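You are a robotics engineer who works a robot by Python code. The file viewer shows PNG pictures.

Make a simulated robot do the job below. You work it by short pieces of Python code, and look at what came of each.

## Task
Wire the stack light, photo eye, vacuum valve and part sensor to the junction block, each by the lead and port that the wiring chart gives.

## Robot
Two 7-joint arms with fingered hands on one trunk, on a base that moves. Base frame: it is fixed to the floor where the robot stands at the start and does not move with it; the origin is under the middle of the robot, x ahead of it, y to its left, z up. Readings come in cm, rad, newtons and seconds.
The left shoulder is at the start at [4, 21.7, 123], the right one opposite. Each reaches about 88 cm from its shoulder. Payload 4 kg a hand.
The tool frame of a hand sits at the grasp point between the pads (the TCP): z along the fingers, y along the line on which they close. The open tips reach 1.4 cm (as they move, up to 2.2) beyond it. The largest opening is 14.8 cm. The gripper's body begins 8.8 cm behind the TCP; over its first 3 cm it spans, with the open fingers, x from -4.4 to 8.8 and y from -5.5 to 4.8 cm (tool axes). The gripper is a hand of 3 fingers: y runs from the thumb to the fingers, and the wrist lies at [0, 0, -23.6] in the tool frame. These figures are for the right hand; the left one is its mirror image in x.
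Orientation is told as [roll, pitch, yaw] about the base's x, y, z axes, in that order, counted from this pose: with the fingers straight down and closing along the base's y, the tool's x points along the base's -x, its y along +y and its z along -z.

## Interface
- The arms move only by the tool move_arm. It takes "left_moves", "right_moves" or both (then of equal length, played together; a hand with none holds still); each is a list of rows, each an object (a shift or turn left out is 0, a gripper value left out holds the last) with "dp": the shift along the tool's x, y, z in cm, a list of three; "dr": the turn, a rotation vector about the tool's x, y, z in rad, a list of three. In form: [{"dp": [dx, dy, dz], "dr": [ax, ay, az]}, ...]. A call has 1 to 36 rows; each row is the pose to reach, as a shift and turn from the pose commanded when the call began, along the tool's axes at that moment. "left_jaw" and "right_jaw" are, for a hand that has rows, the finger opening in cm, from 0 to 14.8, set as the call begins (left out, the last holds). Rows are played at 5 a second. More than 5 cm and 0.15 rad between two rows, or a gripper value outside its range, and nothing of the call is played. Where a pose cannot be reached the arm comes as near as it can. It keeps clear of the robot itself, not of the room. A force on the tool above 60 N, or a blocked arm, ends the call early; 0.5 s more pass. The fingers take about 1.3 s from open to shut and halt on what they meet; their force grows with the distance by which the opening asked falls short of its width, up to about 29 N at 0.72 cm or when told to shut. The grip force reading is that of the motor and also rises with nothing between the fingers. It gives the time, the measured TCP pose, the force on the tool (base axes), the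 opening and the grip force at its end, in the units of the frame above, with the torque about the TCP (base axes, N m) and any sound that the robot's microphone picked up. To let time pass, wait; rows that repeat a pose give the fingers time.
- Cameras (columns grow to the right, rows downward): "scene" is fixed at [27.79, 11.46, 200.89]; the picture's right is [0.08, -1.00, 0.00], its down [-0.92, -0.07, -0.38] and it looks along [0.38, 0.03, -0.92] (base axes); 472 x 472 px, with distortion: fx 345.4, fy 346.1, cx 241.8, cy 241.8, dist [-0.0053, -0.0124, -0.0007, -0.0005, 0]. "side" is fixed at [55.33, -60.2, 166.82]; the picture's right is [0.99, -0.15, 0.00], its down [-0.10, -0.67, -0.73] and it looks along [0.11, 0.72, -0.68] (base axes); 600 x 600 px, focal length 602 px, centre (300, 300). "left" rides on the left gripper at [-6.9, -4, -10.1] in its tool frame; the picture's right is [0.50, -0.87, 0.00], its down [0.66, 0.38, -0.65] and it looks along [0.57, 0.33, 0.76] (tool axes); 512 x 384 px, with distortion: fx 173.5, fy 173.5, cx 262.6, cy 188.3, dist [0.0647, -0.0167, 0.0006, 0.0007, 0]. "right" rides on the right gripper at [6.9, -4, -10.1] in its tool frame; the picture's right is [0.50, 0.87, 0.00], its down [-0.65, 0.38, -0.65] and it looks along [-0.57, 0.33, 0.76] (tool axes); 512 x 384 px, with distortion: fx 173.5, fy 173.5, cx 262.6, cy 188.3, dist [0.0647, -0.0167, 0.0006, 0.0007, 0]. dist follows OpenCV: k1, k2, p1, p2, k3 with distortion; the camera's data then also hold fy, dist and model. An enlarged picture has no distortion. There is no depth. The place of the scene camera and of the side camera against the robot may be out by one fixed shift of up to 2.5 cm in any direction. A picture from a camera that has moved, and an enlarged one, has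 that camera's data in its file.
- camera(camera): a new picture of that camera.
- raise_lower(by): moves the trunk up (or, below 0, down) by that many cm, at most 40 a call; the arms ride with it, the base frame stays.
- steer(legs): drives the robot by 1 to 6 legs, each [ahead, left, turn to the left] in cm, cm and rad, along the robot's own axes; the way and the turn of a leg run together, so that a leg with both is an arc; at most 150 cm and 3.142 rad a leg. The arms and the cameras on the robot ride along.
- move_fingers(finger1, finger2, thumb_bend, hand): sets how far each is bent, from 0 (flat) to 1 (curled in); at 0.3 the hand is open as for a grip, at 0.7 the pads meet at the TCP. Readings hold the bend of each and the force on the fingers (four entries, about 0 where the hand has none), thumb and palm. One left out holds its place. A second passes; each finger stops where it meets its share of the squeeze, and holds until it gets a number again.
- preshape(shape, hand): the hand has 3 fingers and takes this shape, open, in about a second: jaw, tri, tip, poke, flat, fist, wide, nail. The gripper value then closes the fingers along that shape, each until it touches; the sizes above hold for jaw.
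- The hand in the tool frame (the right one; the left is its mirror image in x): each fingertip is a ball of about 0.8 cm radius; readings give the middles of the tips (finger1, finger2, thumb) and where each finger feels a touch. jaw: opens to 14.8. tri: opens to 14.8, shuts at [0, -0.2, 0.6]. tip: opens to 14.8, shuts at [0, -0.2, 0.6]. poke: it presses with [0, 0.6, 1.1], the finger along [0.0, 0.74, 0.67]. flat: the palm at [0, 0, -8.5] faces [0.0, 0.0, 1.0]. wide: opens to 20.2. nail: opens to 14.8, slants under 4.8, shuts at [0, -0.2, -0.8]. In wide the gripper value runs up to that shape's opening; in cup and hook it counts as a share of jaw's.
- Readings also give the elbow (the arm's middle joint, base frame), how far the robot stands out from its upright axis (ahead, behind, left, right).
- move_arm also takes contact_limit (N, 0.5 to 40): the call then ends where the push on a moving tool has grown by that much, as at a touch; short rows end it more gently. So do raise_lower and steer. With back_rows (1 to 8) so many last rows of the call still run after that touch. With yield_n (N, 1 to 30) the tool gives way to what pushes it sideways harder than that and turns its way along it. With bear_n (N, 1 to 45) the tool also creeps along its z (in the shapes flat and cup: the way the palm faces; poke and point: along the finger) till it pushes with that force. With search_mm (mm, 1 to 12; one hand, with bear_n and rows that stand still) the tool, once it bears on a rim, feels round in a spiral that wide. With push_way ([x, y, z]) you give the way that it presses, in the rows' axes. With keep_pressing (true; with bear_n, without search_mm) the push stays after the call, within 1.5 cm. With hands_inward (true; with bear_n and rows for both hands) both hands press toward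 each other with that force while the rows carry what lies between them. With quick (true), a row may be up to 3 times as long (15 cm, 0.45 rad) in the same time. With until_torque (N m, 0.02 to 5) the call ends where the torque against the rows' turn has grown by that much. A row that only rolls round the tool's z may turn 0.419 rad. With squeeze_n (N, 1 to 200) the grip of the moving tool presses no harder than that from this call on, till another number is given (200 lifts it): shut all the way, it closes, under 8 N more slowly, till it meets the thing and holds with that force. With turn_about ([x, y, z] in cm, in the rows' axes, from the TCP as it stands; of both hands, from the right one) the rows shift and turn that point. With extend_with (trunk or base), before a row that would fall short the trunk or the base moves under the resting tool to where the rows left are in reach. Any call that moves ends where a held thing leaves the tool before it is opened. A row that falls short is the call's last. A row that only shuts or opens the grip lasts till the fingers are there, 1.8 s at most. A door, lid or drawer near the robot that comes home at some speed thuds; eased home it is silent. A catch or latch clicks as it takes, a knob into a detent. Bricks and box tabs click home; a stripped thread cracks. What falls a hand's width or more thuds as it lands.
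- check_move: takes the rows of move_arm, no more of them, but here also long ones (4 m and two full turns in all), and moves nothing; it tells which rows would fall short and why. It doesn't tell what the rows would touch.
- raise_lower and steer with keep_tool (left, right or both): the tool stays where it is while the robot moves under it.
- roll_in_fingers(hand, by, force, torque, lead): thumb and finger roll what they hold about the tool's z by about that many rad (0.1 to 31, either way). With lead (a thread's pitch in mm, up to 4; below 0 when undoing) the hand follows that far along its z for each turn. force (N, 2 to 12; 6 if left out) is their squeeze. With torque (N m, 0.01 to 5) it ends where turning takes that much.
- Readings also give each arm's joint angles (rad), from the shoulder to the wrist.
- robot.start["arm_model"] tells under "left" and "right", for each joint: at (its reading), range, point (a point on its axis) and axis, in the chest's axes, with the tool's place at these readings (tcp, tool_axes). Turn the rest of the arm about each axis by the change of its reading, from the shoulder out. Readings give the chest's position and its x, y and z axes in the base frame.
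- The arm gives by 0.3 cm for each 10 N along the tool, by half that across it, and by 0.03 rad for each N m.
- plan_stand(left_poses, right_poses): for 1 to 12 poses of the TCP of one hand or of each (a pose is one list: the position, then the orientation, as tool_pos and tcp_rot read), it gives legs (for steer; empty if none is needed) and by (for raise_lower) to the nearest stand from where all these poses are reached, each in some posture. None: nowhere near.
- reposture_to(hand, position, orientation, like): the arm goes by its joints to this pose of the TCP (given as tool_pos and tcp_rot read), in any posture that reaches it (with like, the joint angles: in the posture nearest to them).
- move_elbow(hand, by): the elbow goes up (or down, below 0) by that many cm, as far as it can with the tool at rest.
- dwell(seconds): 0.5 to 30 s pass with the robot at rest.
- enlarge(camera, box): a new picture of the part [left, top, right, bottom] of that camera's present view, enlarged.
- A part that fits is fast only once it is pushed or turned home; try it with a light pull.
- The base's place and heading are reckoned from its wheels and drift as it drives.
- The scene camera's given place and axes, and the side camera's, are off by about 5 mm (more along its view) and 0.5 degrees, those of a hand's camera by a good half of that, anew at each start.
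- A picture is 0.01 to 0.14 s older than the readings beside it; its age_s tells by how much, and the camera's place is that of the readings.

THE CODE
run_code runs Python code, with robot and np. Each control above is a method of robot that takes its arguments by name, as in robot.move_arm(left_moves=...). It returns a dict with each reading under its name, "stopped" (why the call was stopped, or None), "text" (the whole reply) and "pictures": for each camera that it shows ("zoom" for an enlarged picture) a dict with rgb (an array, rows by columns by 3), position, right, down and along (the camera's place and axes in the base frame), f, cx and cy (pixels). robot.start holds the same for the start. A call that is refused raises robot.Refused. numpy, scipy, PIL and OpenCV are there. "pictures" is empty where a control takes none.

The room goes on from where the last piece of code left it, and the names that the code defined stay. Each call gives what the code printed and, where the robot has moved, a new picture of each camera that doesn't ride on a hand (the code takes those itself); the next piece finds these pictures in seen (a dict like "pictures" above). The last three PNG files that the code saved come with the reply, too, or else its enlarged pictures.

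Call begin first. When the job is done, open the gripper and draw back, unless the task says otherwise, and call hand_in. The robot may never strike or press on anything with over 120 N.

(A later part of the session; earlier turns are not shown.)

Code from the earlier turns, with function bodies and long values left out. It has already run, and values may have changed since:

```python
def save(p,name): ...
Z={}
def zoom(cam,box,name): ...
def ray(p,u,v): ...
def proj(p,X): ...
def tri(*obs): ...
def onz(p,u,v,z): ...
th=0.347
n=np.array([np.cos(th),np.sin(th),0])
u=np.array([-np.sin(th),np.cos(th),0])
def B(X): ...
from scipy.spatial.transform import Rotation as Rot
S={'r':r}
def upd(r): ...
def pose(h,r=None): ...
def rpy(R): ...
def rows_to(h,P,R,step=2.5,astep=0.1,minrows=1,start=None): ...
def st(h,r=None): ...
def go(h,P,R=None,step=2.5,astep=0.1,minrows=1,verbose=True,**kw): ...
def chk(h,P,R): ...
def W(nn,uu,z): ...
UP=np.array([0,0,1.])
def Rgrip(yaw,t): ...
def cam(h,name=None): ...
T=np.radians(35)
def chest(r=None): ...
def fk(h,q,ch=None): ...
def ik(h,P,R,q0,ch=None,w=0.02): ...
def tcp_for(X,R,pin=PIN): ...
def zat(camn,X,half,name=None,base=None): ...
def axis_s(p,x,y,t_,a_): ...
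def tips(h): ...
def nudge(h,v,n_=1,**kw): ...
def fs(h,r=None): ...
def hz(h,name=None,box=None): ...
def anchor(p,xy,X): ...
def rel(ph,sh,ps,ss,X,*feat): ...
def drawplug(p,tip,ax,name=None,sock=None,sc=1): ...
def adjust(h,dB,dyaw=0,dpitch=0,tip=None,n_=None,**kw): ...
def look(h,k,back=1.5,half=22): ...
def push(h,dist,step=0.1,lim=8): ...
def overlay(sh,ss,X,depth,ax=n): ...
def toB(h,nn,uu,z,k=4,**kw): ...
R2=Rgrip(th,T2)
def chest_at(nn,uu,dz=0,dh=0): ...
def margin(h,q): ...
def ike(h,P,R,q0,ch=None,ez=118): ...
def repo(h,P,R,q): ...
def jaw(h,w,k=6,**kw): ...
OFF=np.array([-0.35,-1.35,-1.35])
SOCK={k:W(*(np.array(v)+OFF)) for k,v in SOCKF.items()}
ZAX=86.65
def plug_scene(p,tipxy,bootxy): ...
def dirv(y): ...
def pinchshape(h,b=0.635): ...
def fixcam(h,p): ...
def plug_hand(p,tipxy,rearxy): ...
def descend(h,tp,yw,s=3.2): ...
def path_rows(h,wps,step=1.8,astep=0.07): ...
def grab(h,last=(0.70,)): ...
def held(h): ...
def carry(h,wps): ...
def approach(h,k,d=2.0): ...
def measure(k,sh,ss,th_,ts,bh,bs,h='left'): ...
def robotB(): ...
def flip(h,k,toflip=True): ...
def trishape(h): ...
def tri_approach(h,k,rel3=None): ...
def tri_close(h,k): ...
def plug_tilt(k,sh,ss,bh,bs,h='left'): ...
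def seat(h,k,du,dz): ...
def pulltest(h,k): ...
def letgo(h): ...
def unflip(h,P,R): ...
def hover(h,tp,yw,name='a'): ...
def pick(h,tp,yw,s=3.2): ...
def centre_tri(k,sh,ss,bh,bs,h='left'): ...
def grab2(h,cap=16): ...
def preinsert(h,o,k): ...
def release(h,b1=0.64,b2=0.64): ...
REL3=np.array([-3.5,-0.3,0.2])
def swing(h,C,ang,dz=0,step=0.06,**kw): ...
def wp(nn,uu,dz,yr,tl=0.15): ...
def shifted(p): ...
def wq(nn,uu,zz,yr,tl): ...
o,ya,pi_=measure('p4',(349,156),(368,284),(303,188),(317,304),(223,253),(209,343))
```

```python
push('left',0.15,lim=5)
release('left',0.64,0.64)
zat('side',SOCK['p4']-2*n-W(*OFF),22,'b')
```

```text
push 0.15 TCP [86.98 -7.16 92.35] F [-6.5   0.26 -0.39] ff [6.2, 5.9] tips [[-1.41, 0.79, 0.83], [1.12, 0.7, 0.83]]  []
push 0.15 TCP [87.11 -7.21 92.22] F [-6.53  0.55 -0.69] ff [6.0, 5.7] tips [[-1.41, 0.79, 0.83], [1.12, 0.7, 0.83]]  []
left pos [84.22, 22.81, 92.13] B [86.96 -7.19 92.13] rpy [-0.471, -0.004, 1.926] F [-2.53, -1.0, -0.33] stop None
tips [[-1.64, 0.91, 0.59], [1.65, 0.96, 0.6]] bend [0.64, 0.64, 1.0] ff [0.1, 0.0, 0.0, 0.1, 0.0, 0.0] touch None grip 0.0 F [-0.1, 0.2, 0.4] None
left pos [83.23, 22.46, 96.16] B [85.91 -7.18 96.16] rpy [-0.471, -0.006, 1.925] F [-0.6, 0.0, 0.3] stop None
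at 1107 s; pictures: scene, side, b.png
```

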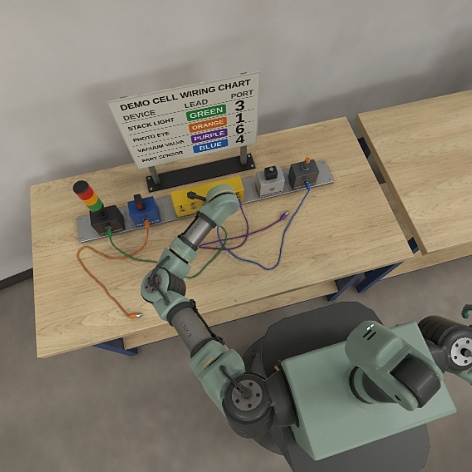

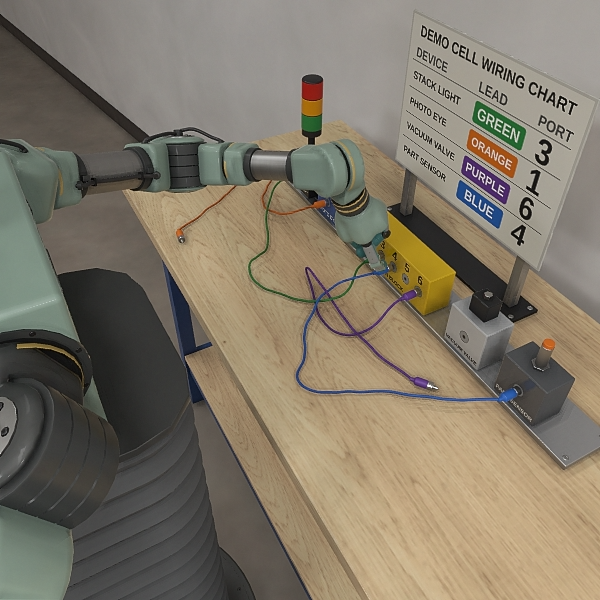

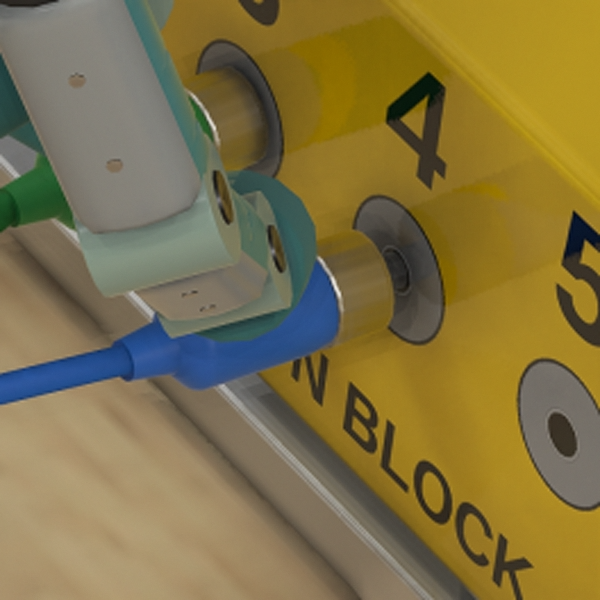

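```python
go('left',W(76,-7,104),Rgrip(th,0.75))
trishape('left')
Pt=SOCK['p4']+W(*REL3)
go('left',Pt+UP*9-n*3,R2,verbose=False)
el=S['r']['left_elbow'][2]
if el<118: upd(robot.move_elbow(hand='left',by=float(min(12,120-el))))
go('left',Pt+UP*4-n*0.5,R2,step=1.2,contact_limit=5)
go('left',Pt+UP*2.3-n*0.2,R2,step=0.5,contact_limit=3);fs('left')
print(S['r']['left_joint angles'],B(np.array(S['r']['left_elbow'])))
look('left','p4',back=3,half=30);
```

```text
left pos [73.61, 19.23, 104.07] B [ 75.76  -6.95 104.07] rpy [-0.755, 0.008, 1.921] F [-0.1, 0.4, -1.3] stop None
   err [ 0.24  0.03 -0.07] 0.01
left pos [83.09, 22.36, 95.6] B [85.74 -7.23 95.6 ] rpy [-1.29, -0.004, 1.911] F [-0.9, 0.5, 0.1] stop None
   err [-0.15 -0.08  0.1 ] 0.008
left pos [83.17, 22.31, 93.99] B [85.8  -7.3  93.99] rpy [-1.294, -0.007, 1.923] F [0.2, 0.0, -0.4] stop None
   err [0.05 0.07 0.01] 0.009
tips [[-2.03, 1.09, 0.63], [2.02, 1.09, 0.61]] bend [0.62, 0.62, 0.62] ff [0.0, 0.0, 0.0, 0.0, 0.0, 0.0] touch None grip 0.1 F [0.2, 0.0, -0.4] None
[1.309, 0.531, -2.023, 1.796, 0.243, -1.56, -0.667] [ 56.32  15.7  114.78]
at 1121 s; pictures: scene, side, a.png, b.png
```

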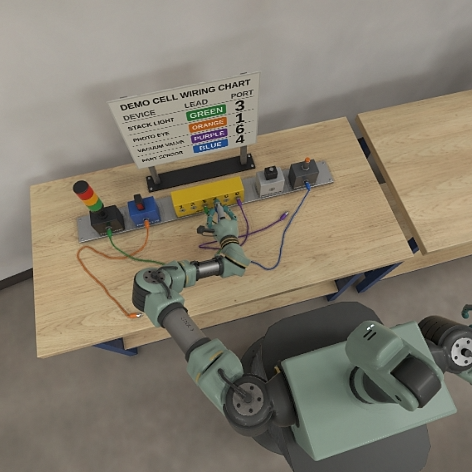

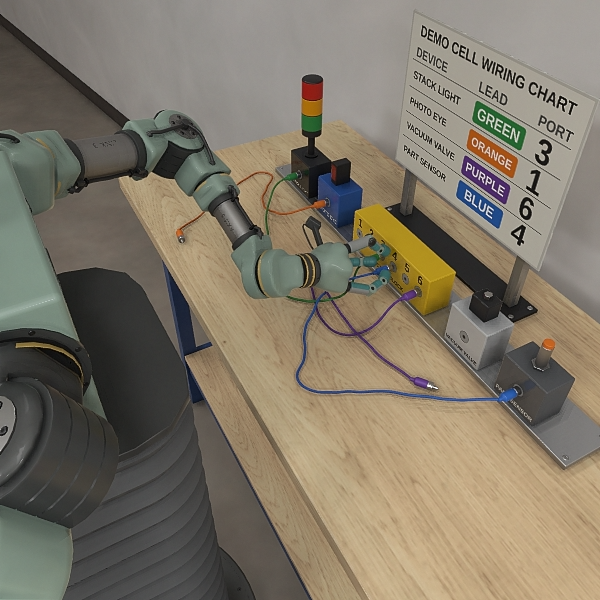

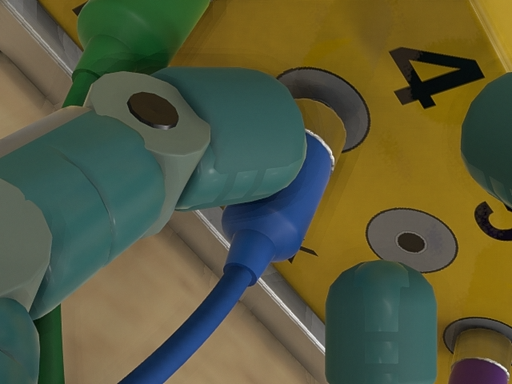

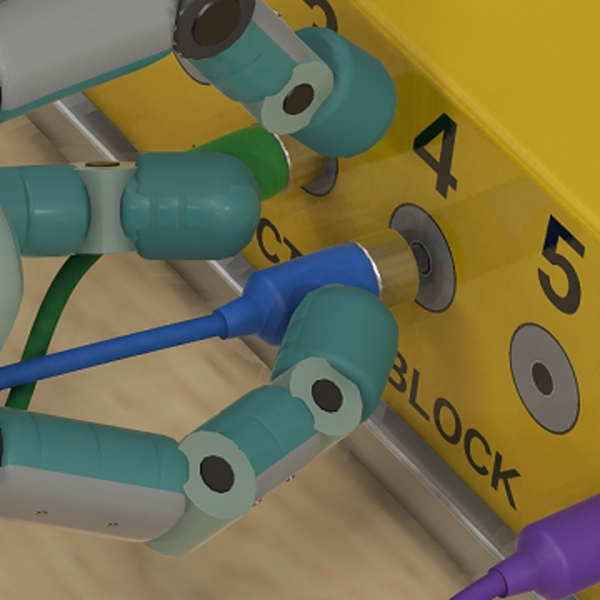

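```python
go('left',Pt,R2,step=0.3,contact_limit=3);fs('left')
look('left','p4',back=3,half=30);
```

```text
left pos [83.3, 22.52, 92.69] B [85.99 -7.15 92.69] rpy [-1.289, -0.004, 1.921] F [-0.4, -0.1, 3.9] stop stopped in row 8 (left hand): the force on the tool changed by as much as was asked; the commanded pose now lies on the row's line, as far along as the tool got
   err [ 0.11 -0.07 -0.99] 0.006
tips [[-2.03, 1.09, 0.63], [2.02, 1.09, 0.61]] bend [0.62, 0.62, 0.62] ff [0.1, 0.0, 0.0, 0.0, 0.0, 0.0] touch None grip 0.1 F [-0.4, -0.1, 3.9] stopped in row 8 (left hand): the force on the tool changed by as much as was asked; the commanded pose now lies on the row's line, as far along as the tool got
at 1123 s; pictures: scene, side, a.png, b.png
```

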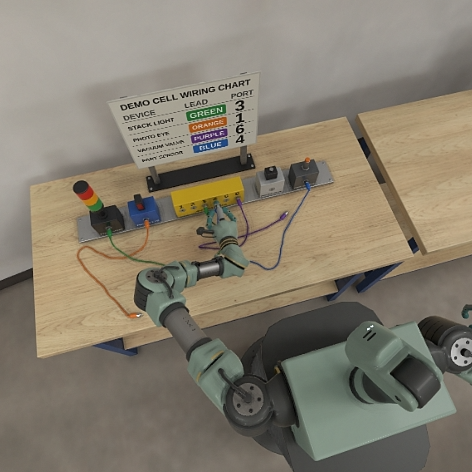

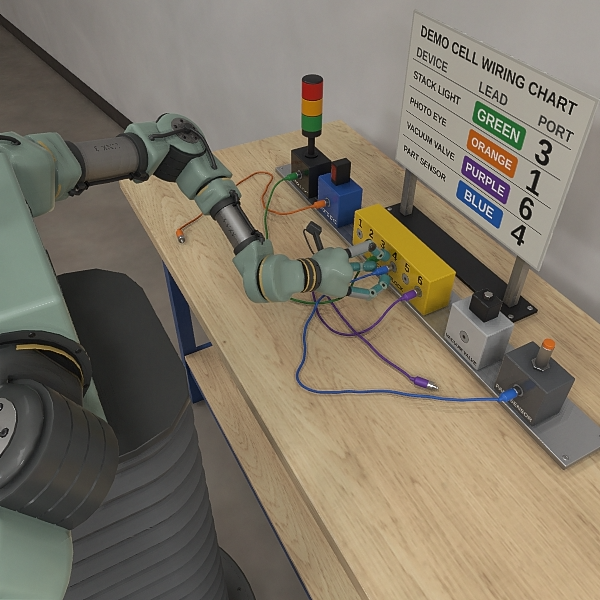

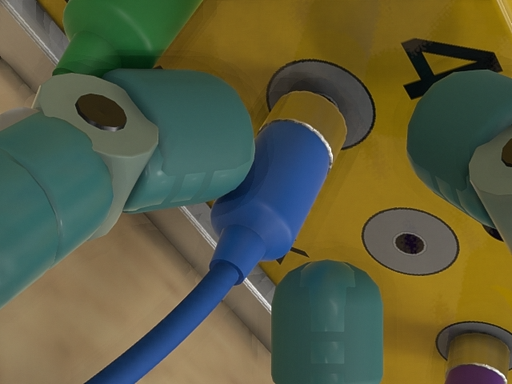

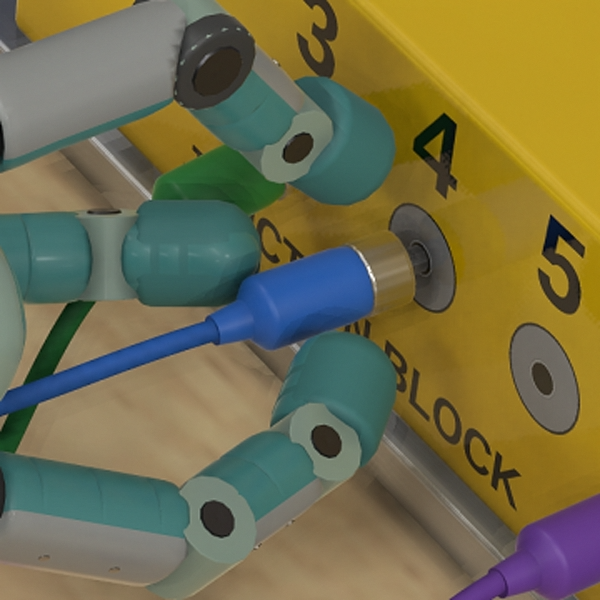

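```python
r=upd(robot.dwell(seconds=1.0));print([ (k,v) for k,v in r.items() if 'left' in k and ('torq' in k or 'force' in k)])
F=B(np.array(r['left_mean force']));Tq=B(np.array(r[[k for k in r if 'left' in k and 'torq' in k][0]]));print(F,Tq,100*np.cross(F,Tq)/(F@F))
save(cam('left'),'a.png')
zat('side',W(77,-5,90)-W(*OFF),55,'b');zat('scene',W(80,-5,90)-W(*OFF),30,'c')
```

```text
[('left_force', [0.4, 0.8, 2.5]), ('left_mean force', [-0.03, 0.62, 3.02]), ('left_ft_torque', [0.11, 0.07, 0.01]), ('left_grasp_force', 0.0), ('left_finger forces', [0.0, 0.0, 0.0, 0.1, 0.1, 0.0])]
[0.18 0.59 3.02] [0.13 0.03 0.01] [-0.84  4.02 -0.74]
at 1124 s; pictures: scene, side, a.png, b.png, c.png
```

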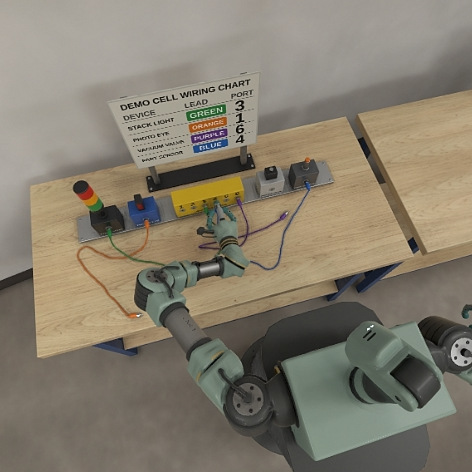

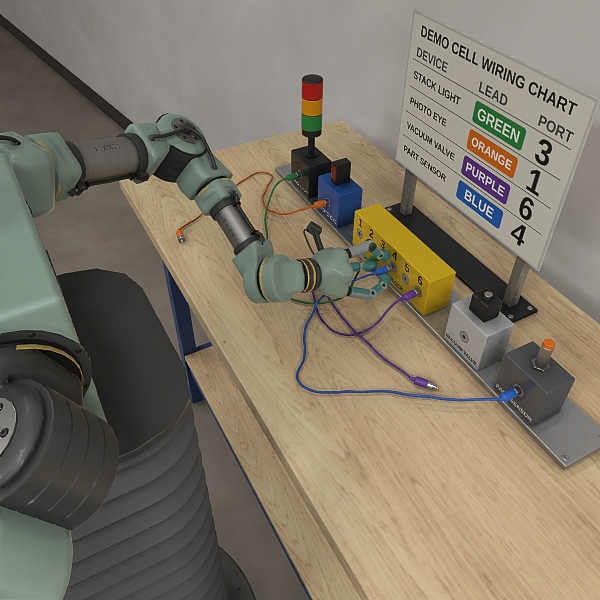

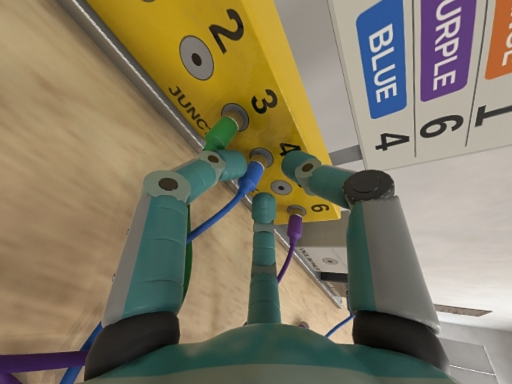

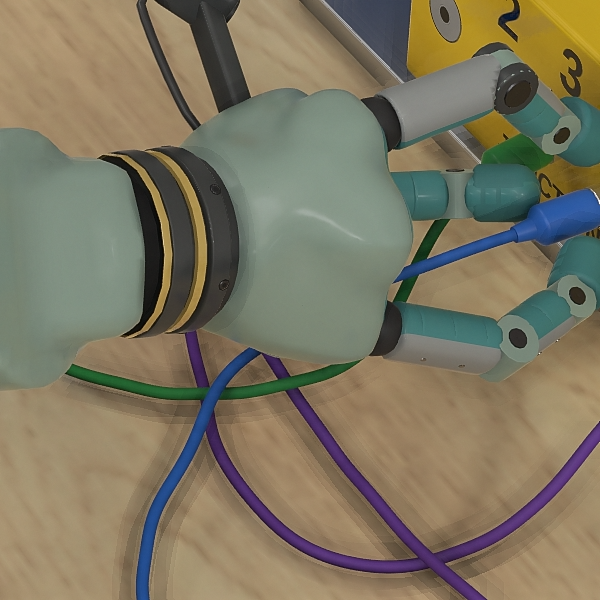

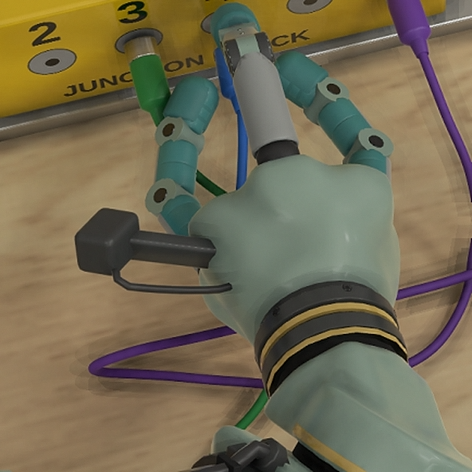

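```python
nudge('left',UP*3.5,7,contact_limit=4);st('left')
zat('side',SOCK['p4']-2*n-W(*OFF),22,'c')
R3=R2@Rot.from_rotvec([0,0,0.96]).as_matrix()
C4=SOCK['p4']+W(-3.4,-0.2,0.2)
go('left',C4+W(-0.3,-3.3,7),R2,step=1.2,contact_limit=4)
go('left',C4+W(-0.3,-3.3,7),R3,contact_limit=4)
go('left',C4+W(0,-3.3,2.3),R3,step=0.6,contact_limit=3);fs('left')
print(S['r']['left_joint angles'],B(np.array(S['r']['left_elbow'])))
look('left','p4',back=3,half=30);
```

```text
left pos [83.24, 22.63, 96.24] B [85.97 -7.03 96.24] rpy [-1.289, 0.0, 1.921] F [-0.1, 0.6, 0.2] stop None
left pos [84.43, 19.2, 98.68] B [ 85.93 -10.66  98.68] rpy [-1.299, 0.002, 1.91] F [-0.6, 0.0, 0.3] stop None
   err [-0.12  0.18  0.02] 0.011
left pos [84.24, 19.44, 98.47] B [ 85.83 -10.37  98.47] rpy [-1.097, -0.902, 1.541] F [-1.0, 0.1, -0.7] stop None
   err [ 0.07 -0.06  0.23] 0.01
left pos [84.61, 19.49, 93.96] B [ 86.2  -10.45  93.96] rpy [-1.108, -0.902, 1.542] F [0.0, 1.0, 0.4] stop None
   err [-0.02 -0.01  0.04] 0.005
tips [[-2.02, 1.05, 0.71], [2.02, 1.09, 0.61]] bend [0.62, 0.62, 0.62] ff [0.0, 0.0, 0.0, 0.0, 0.1, 0.1] touch None grip 0.1 F [0.0, 1.0, 0.4] None
[1.407, 0.401, -2.169, 1.758, 0.349, -1.616, -1.468] [ 58.71  11.92 117.48]
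at 1133 s; pictures: scene, side, c.png, a.png, b.png
```

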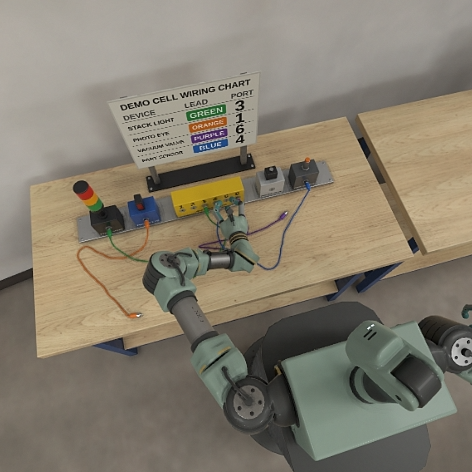

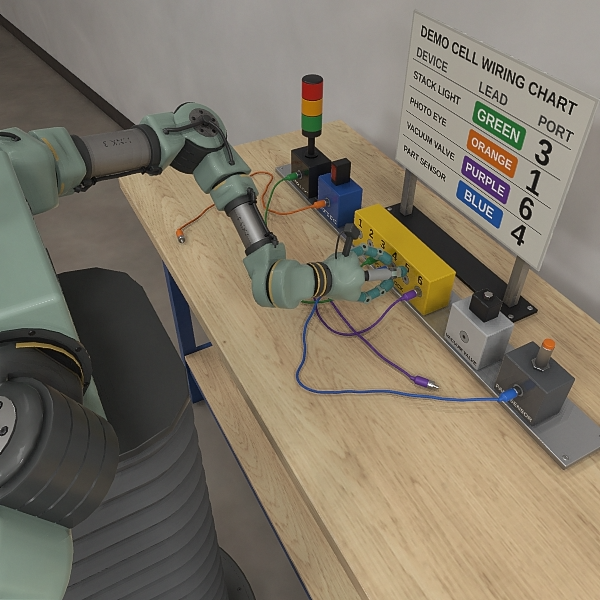

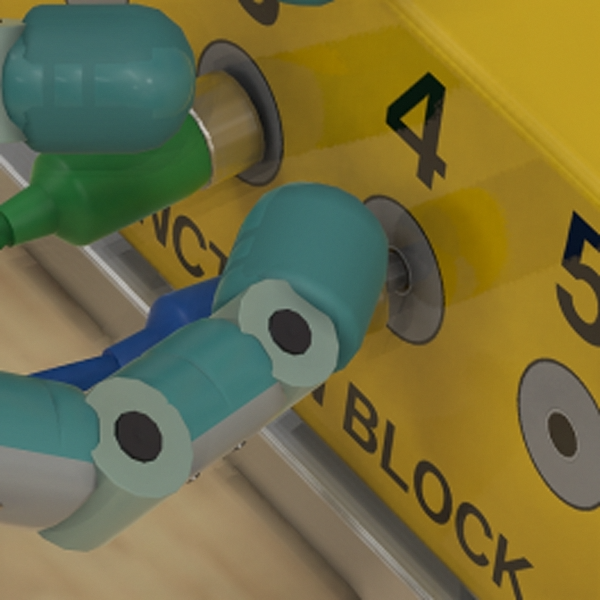

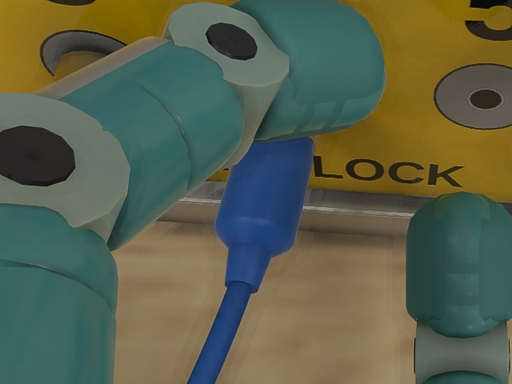

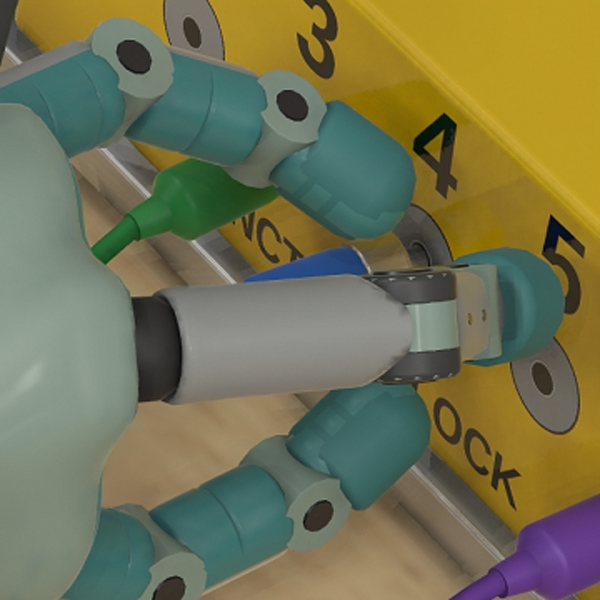

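```python
P5=(SOCK['p4']+SOCK['p6'])/2
ph=fixcam('left',Z['a'])
out,A,Bc=rel(ph,(486,98),Z['c'],(562,434),P5,((242,287),(110,363)))
bt=P5+out[0]-SOCK['p4'];print('boot rel p4',B(bt))
d=B(bt);k_=3.0/abs(d[0])
g=SOCK['p4']-(A['position']-ph['position'])+bt*k_;print('grip pt (arm frame)',B(g))
# where the fingertips are by the readings, against where the side camera sees them
p,Ra=pose('left')
for t_ in S['r']['left_fingertips']: print(B(p+Ra@np.array(t_)),proj(Z['b'],p+Ra@np.array(t_)-W(*OFF)),proj(ph,p+Ra@np.array(t_)))
```

```text
hand cam shift [-0.05  0.03 -0.04]
rel [-4.58  4.33 -0.11] [0.01, 0.01]
boot rel p4 [-4.58  0.35 -0.14]
grip pt (arm frame) [86.62 -6.75 91.45]
[87.17 -8.42 94.77] [392.11 196.39] [350.59  79.64]
[ 86.15 -10.72  91.6 ] [399.97 414.03] [473.18 240.29]
[ 87.1  -12.33  95.02] [513.78 307.  ] [597.54  91.12]
at 1133 s; pictures: none, as the robot has not moved
```

```python
go('left',W(86.4,-10.3,93.8),R3,step=0.3,contact_limit=3)
go('left',W(86.45,-6.85,91.65),R3,step=0.3,contact_limit=2.5);fs('left')
look('left','p4',back=3,half=30);
```

```text
left pos [84.66, 19.85, 93.79] B [ 86.36 -10.12  93.79] rpy [-1.105, -0.913, 1.54] F [0.4, -0.5, 0.3] stop None
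   err [ 0.09 -0.15  0.01] 0.007
left pos [83.63, 22.72, 91.8] B [86.37 -7.07 91.8 ] rpy [-1.116, -0.906, 1.552] F [0.0, -0.3, -0.2] stop None
   err [-0.    0.24 -0.15] 0.006
tips [[-2.02, 1.05, 0.71], [2.02, 1.09, 0.61]] bend [0.62, 0.62, 0.62] ff [0.0, 0.0, 0.0, 0.0, 0.0, 0.0] touch None grip 0.1 F [0.0, -0.3, -0.2] None
at 1137 s; pictures: scene, side, a.png, b.png
```

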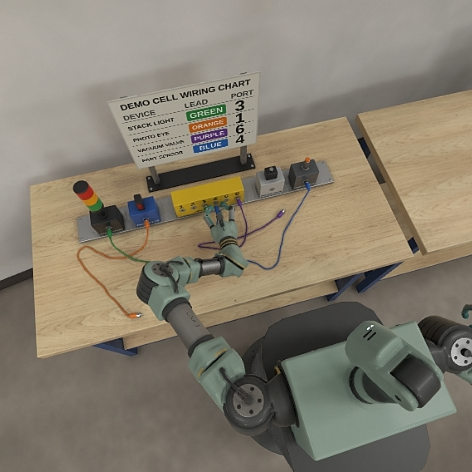

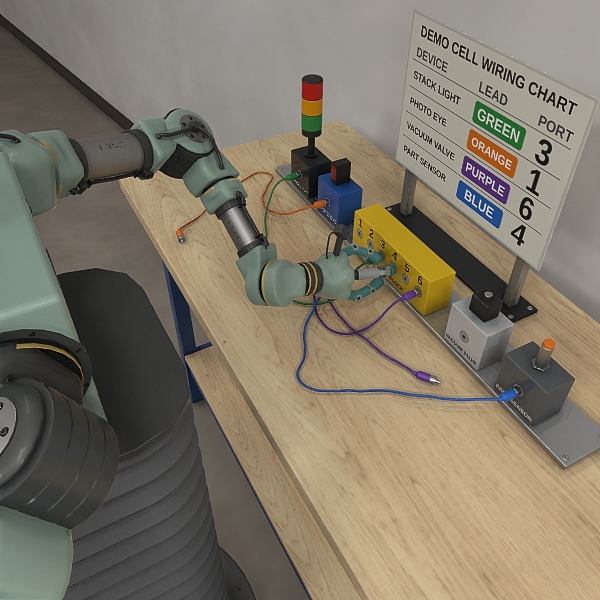

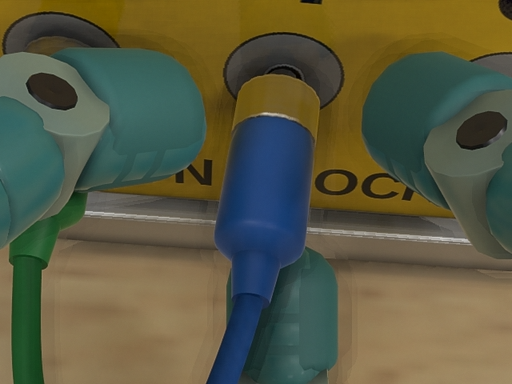

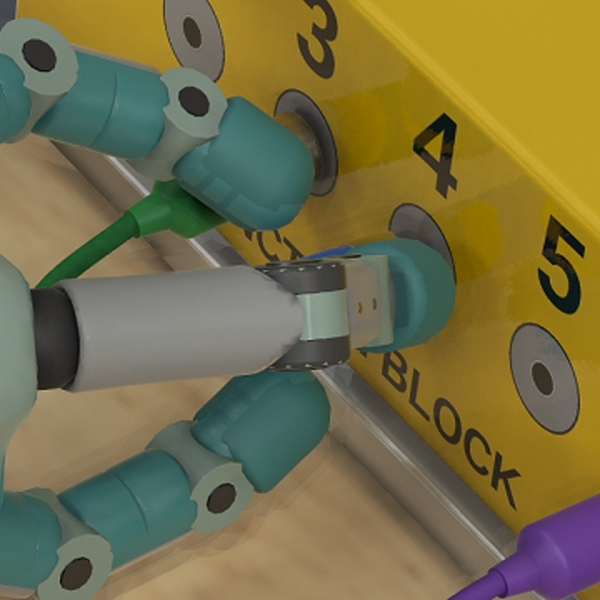

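```python
nudge('left',W(0.1,0.12,-0.1),2)
jaw('left',0,k=10,squeeze_n=6);fs('left');st('left')
look('left','p4',back=3,half=30);
```

```text
tips [[-1.25, 0.5, 0.62], [1.39, 0.81, 0.62]] bend [0.67, 0.66, 0.69] ff [4.8, 5.2, 0.0, 0.1, 5.9, 0.0] touch [[-0.65, 0.37, 0.71], [0.79, 0.62, 0.43], [0.13, -0.52, 0.83]] grip 4.2 F [-0.6, -1.0, 0.8] None
left pos [83.63, 23.03, 91.78] B [86.48 -6.78 91.78] rpy [-1.118, -0.906, 1.552] F [0.01, -0.75, 0.52] stop None
at 1140 s; pictures: scene, side, a.png, b.png
```

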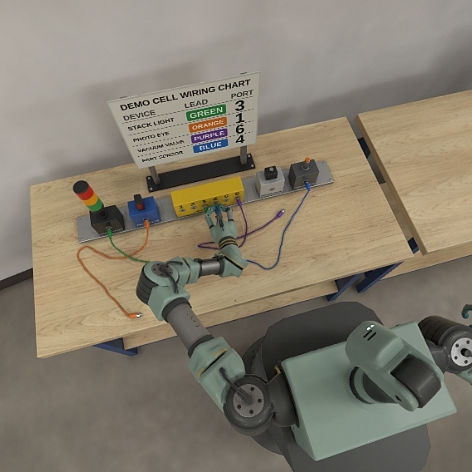

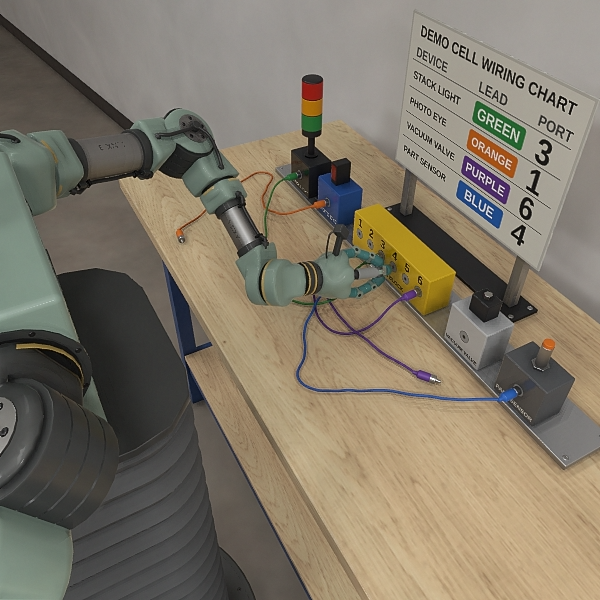

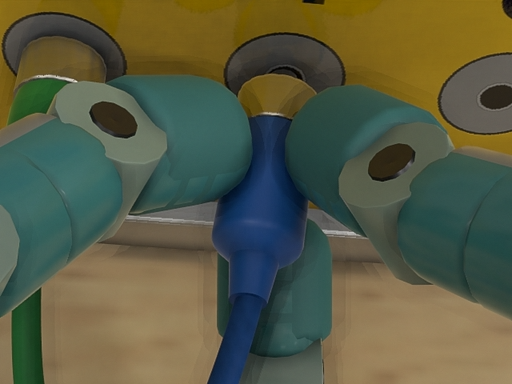

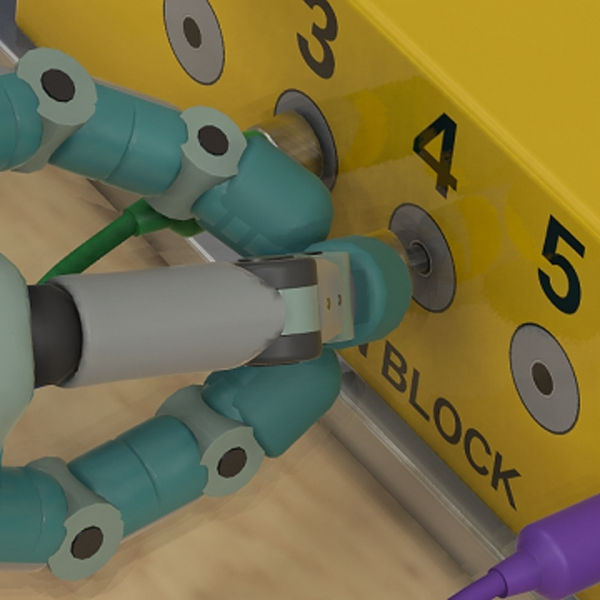

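```python
A=anchor(fixcam('left',Z['a']),(285,76),SOCK['p4'])
def onn(p,uu,vv,nn):
    o_,d_=ray(p,uu,vv);return o_+d_*(nn-o_@n)/(d_@n)
for L in (4.5,4.58,4.66):
    print(L,B(onn(A,248,296,SOCK['p4']@n-L)-SOCK['p4']))
# green as a reference (seated): boot end 3.95 out
Ag=anchor(fixcam('left',Z['a']),(64,50),SOCK['p3'])
print('green',B(onn(Ag,27,262,SOCK['p3']@n-3.95)-SOCK['p3']))
def seat2(h,k,du,dz,sq=22):
    nudge(h,-u*du-UP*dz,3)
    jaw(h,0,k=8,squeeze_n=sq);fs(h);st(h)
    snap=False
    for i in range(9):
        r=push(h,0.25,lim=15)
        snap=snap or 'snap' in r['text'] or 'snap' in S['r']['text']
        F=B(np.array(S['r'][h+'_mean force']))
        if (snap and F[0]<-14) or F[0]<-22 or abs(F[1])>4 or abs(F[2])>4: break
    print('SNAP',snap)
    return snap
```

```text
4.5 [-4.5  0.5 -0.2]
4.58 [-4.58  0.51 -0.05]
4.66 [-4.66  0.51  0.1 ]
green [-3.95  0.05 -0.83]
at 1140 s; pictures: none, as the robot has not moved
```

```python
sn=seat2('left','p4',0.3,0.0)
look('left','p4',back=3,half=30);
```

```text
tips [[-1.06, 0.6, 0.7], [1.35, 0.71, 0.54]] bend [0.68, 0.66, 0.69] ff [20.7, 20.6, 0.0, 0.0, 20.2, 0.0] touch [[-0.57, 0.5, 0.7], [0.82, 0.62, 0.5], [0.14, -0.47, 0.68]] grip 22.3 F [0.3, 2.1, 2.2] None
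left pos [83.84, 22.71, 91.72] B [86.57 -7.16 91.72] rpy [-1.12, -0.908, 1.556] F [-0.92, 1.2, 1.77] stop None
push 0.25 TCP [86.58 -7.18 91.71] F [-1.35  2.23  2.42] ff [21.6, 21.0] tips [[-1.06, 0.6, 0.7], [1.35, 0.71, 0.54]]  []
push 0.25 TCP [86.71 -7.24 91.72] F [-7.73  3.12  2.95] ff [24.3, 22.0] tips [[-1.14, 0.67, 0.49], [1.35, 0.71, 0.54]]  []
push 0.25 TCP [86.73 -7.24 91.79] F [-10.23   2.69   3.66] ff [25.4, 22.4] tips [[-1.14, 0.67, 0.49], [1.35, 0.71, 0.54]]  []
push 0.25 TCP [86.8  -7.15 91.66] F [-13.83   2.94   4.14] ff [26.6, 22.7] tips [[-1.06, 0.71, 0.51], [1.35, 0.71, 0.54]]  []
SNAP False
at 1148 s; pictures: scene, side, a.png, b.png
```

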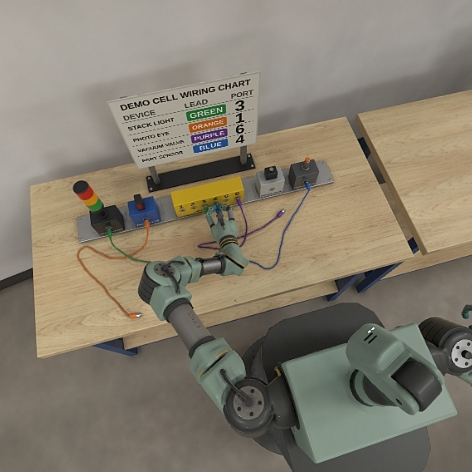

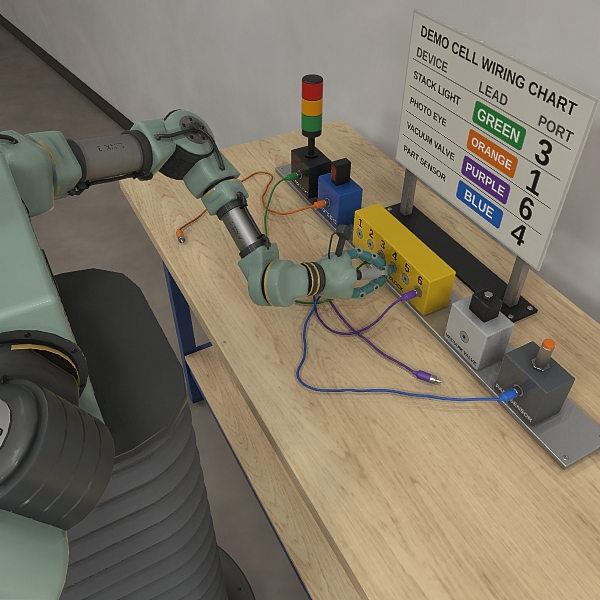

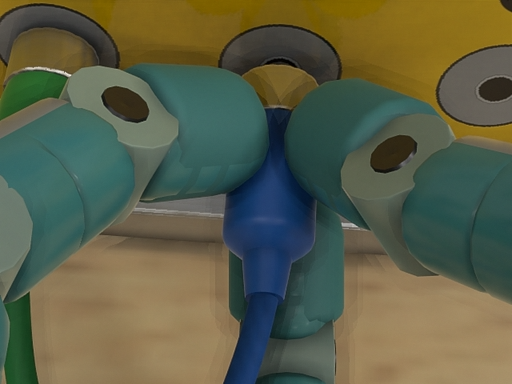

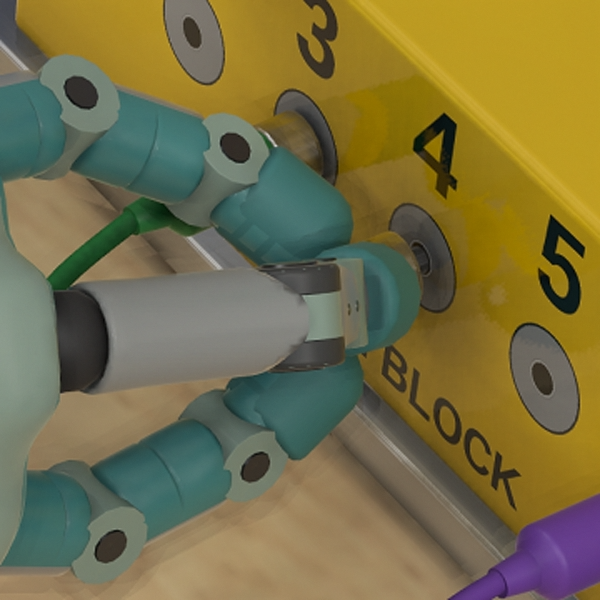

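```python
def relax(h,gain=0.035,it=4):
    snap=False
    for i in range(it):
        F=B(np.array(S['r'][h+'_mean force']))
        if max(abs(F[1]),abs(F[2]))<1.5: break
        r=nudge(h,W(0,gain*F[1],gain*F[2]),2);r2=upd(robot.dwell(seconds=0.6))
        snap=snap or 'snap' in r['text'] or 'snap' in r2['text']
        print('relax',B(pose(h)[0]),B(np.array(r2[h+'_mean force'])),r2[h+'_ft_torque'],snap)
    return snap
sn=relax('left')
look('left','p4',back=3,half=30);
```

```text
relax [86.89 -7.19 91.84] [-14.18   3.07   2.22] [0.03, -0.02, 0.14] False
relax [86.91 -7.1  91.77] [-13.19   0.08   1.46] [0.02, 0.01, 0.05] False
at 1150 s; pictures: scene, side, a.png, b.png
```

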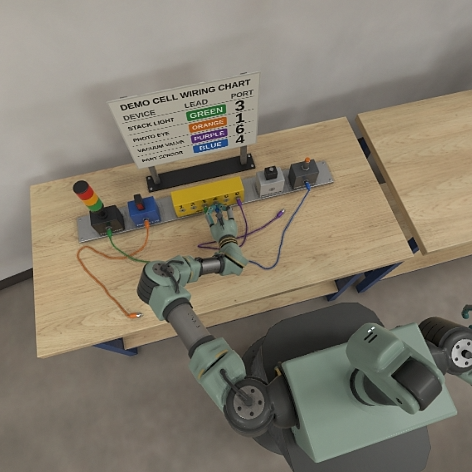

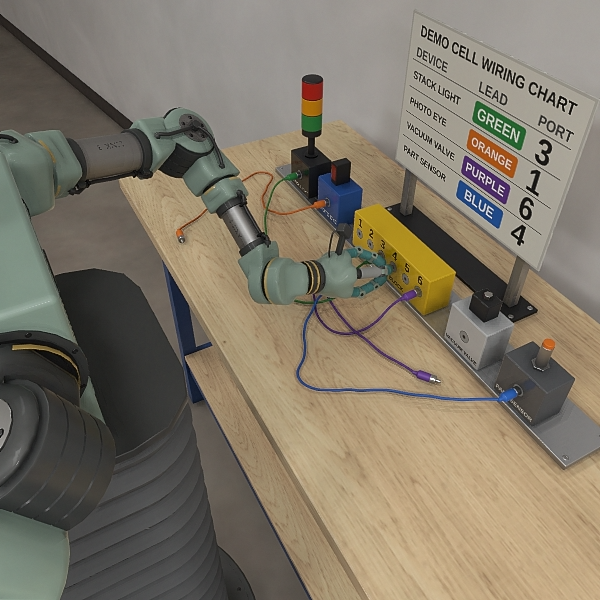

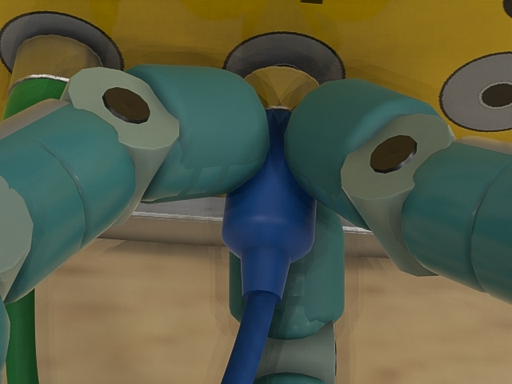

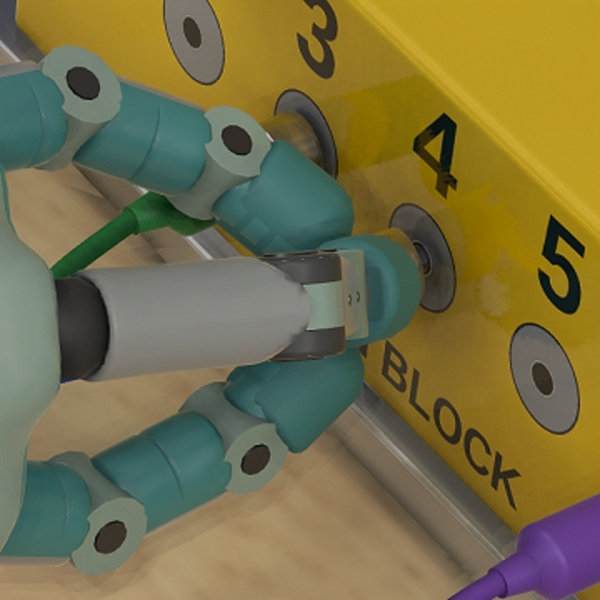

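```python
def pushon(h,snap=False,nmax=7):
    for i in range(nmax):
        r=push(h,0.2,lim=15)
        snap=snap or 'snap' in r['text'] or 'snap' in S['r']['text']
        F=B(np.array(S['r'][h+'_mean force']))
        if max(abs(F[1]),abs(F[2]))>3: snap=relax(h,it=2) or snap;F=B(np.array(S['r'][h+'_mean force']))
        if (snap and F[0]<-14) or F[0]<-23: break
    print('SNAP',snap);return snap
sn=pushon('left')
look('left','p4',back=3,half=30);
```

```text
push 0.2 TCP [87.24 -7.17 91.84] F [-11.2   -0.18   1.49] ff [23.0, 22.9] tips [[-0.97, 0.63, 0.46], [1.35, 0.71, 0.54]]  ['heard: snap']
push 0.2 TCP [87.26 -7.18 91.83] F [-12.87   0.11   2.22] ff [23.6, 22.8] tips [[-0.97, 0.63, 0.46], [1.35, 0.71, 0.54]]  []
push 0.2 TCP [87.27 -7.19 91.83] F [-16.97   0.62   2.71] ff [24.6, 22.9] tips [[-0.97, 0.63, 0.46], [1.35, 0.71, 0.54]]  []
SNAP True
at 1154 s; pictures: scene, side, a.png, b.png
```

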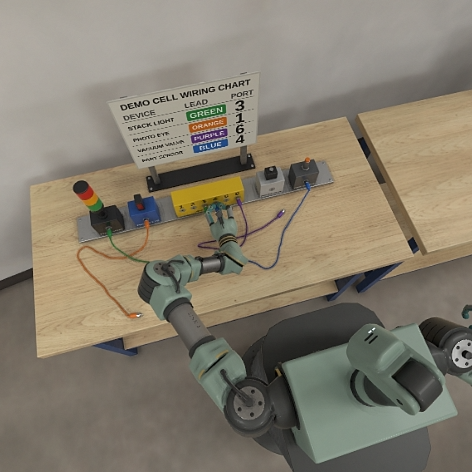

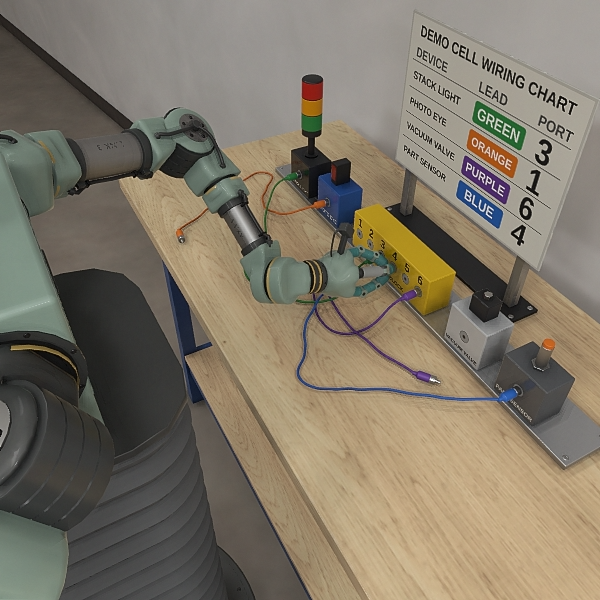

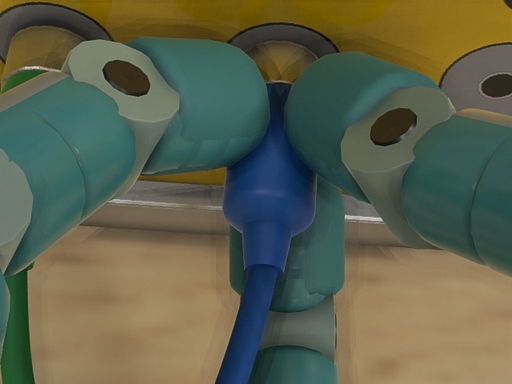

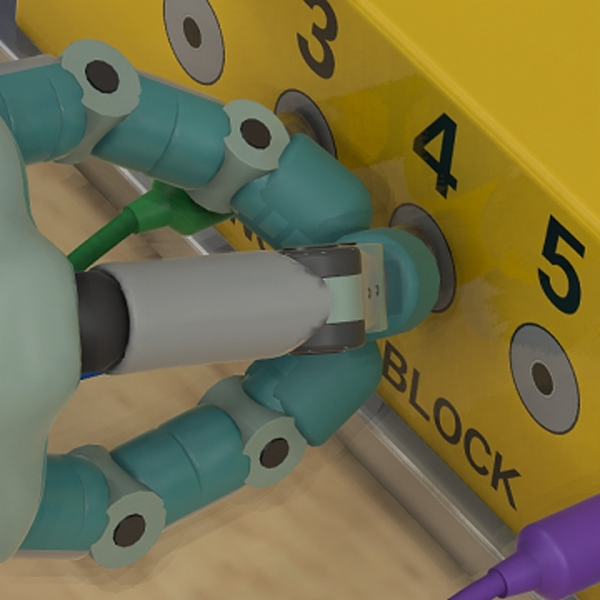

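```python
pulltest('left','p4')
jaw('left',3.0,k=6);fs('left');st('left')
nudge('left',W(-0.6,-3.3,2.2),10,contact_limit=3);st('left')
if not S['r']['stopped']:
    nudge('left',W(-1.5,0,6),8,contact_limit=4);st('left')
    go('left',W(72,-28,110),Rgrip(th,0.75))
zat('side',SOCK['p4']-2*n-W(*OFF),32,'a')
zat('scene',W(79,-22,87),45,'b')
```

```text
push -0.5 TCP [87.23 -7.17 91.83] F [-9.87 -0.18  1.87] ff [23.2, 22.7] tips [[-0.97, 0.63, 0.46], [1.35, 0.71, 0.54]]  []
push -0.5 TCP [87.12 -7.05 91.95] F [-0.15 -2.81 -0.26] ff [19.3, 21.4] tips [[-0.94, 0.6, 0.62], [1.34, 0.75, 0.56]]  []
push -0.232654425552054 TCP [87.08 -7.03 91.95] F [ 5.1  -2.29 -0.25] ff [18.6, 21.2] tips [[-0.94, 0.6, 0.62], [1.34, 0.75, 0.56]]  []
push 0.7 TCP [87.19 -7.1  91.81] F [-7.9  -0.99  0.42] ff [21.6, 22.3] tips [[-0.94, 0.6, 0.62], [1.34, 0.75, 0.56]]  []
push -0.34492494468384555 TCP [87.17 -7.1  91.8 ] F [-4.01 -0.13  0.56] ff [21.2, 22.0] tips [[-0.94, 0.6, 0.62], [1.34, 0.75, 0.56]]  []
tips [[-2.01, 1.04, 0.61], [1.99, 1.22, 0.64]] bend [0.62, 0.62, 0.62] ff [0.1, 0.1, 0.1, 0.0, 0.1, 0.1] touch None grip 0.0 F [-0.3, 0.5, 0.6] None
left pos [84.42, 23.1, 92.02] B [87.24 -6.99 92.02] rpy [-1.116, -0.906, 1.549] F [-0.73, -0.43, 0.17] stop None
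left pos [85.0, 19.71, 93.93] B [ 86.64 -10.37  93.93] rpy [-1.116, -0.906, 1.549] F [0.0, -0.3, -0.6] stop None
left pos [83.61, 19.21, 100.19] B [ 85.16 -10.37 100.19] rpy [-1.116, -0.906, 1.549] F [-0.1, 0.8, -0.3] stop None
left pos [77.17, -1.93, 110.05] B [ 71.91 -28.06 110.05] rpy [-0.748, -0.005, 1.916] F [0.5, 0.4, -0.1] stop None
   err [ 0.06  0.08 -0.05] 0.006
at 1172 s; pictures: scene, side, a.png, b.png
```

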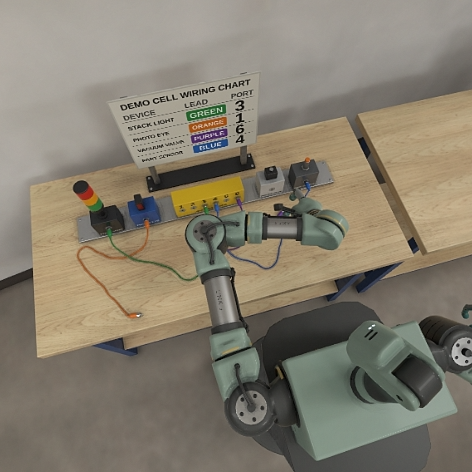

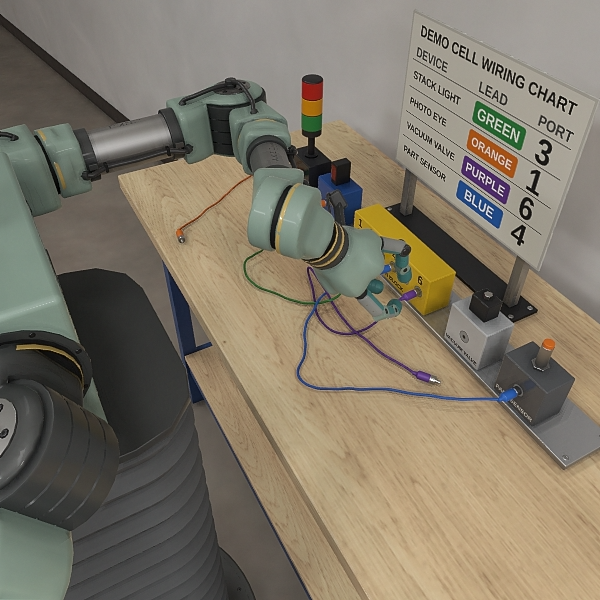

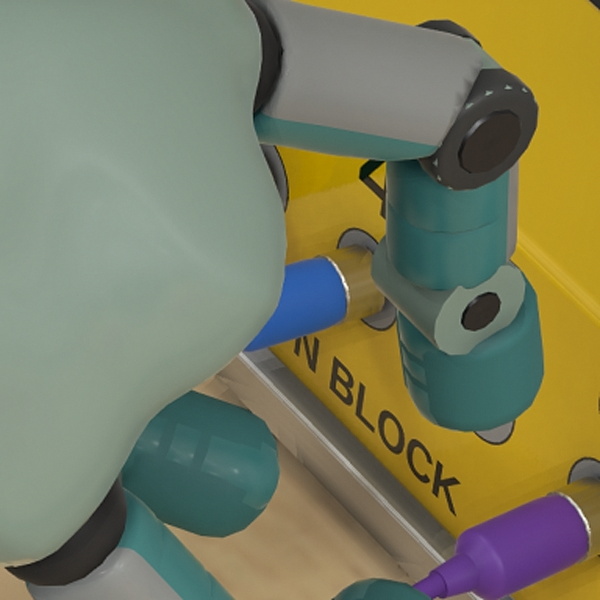

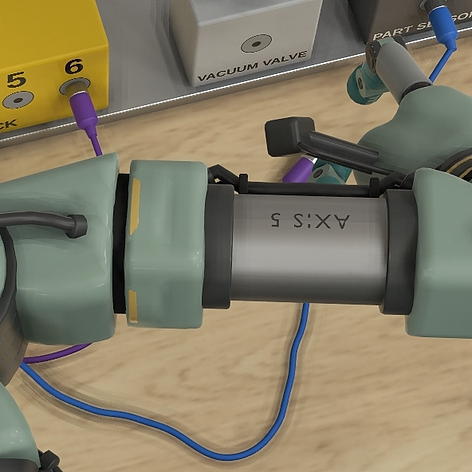

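```python
pinchshape('left',0.64)
zat('side',W(82,-30,87)-W(*OFF),25,'b')
ps=shifted(seen['side'])
t_=onz(ps,439,382,ZAX);b_=onz(ps,414,374,ZAX);d=B(t_-b_);print(B(t_),B(b_),np.arctan2(d[1],d[0]))
tp=t_;yw=th+np.arctan2(d[1],d[0])
q=np.array(S['r']['left_joint angles'])
for yr,tl,G_ in ((yw-th,T,tp-3*dirv(yw)),(-0.4,T,W(82,-28,92)),(0,T,SOCK['vac']-3*n),(0,1.29,SOCK['vac']-3*n)):
    R=Rgrip(th+yr,tl);q,e,el=ike('left',tcp_for(G_,R),R,q,ez=120);print(tl,yr,q.round(2),round(e,2),B(el))
```

```text
[[-1.74, 1.01, 0.67], [1.73, 1.06, 0.6], [0.0, 2.81, -3.92]]
[ 82.41 -31.05  86.65] [ 79.76 -27.64  86.65] -0.9104682862998137
0.6108652381980153 -0.9104682862998137 [ 1.46  0.19 -2.    1.38  1.37 -0.63 -2.45] 0.0 [ 60.92   3.81 119.45]
0.6108652381980153 -0.4 [ 1.45  0.16 -1.8   1.49  1.21 -1.18 -1.63] 0.0 [ 61.09   2.55 119.71]
0.6108652381980153 0 [ 1.45 -0.02 -1.83  1.17  1.3  -1.33 -1.33] 0.0 [ 61.06  -4.12 119.49]
1.29 0 [ 1.42 -0.12 -2.29  1.38  0.67 -1.65 -0.38] 0.0 [ 60.27  -7.14 117.36]
at 1176 s; pictures: scene, side, b.png
```

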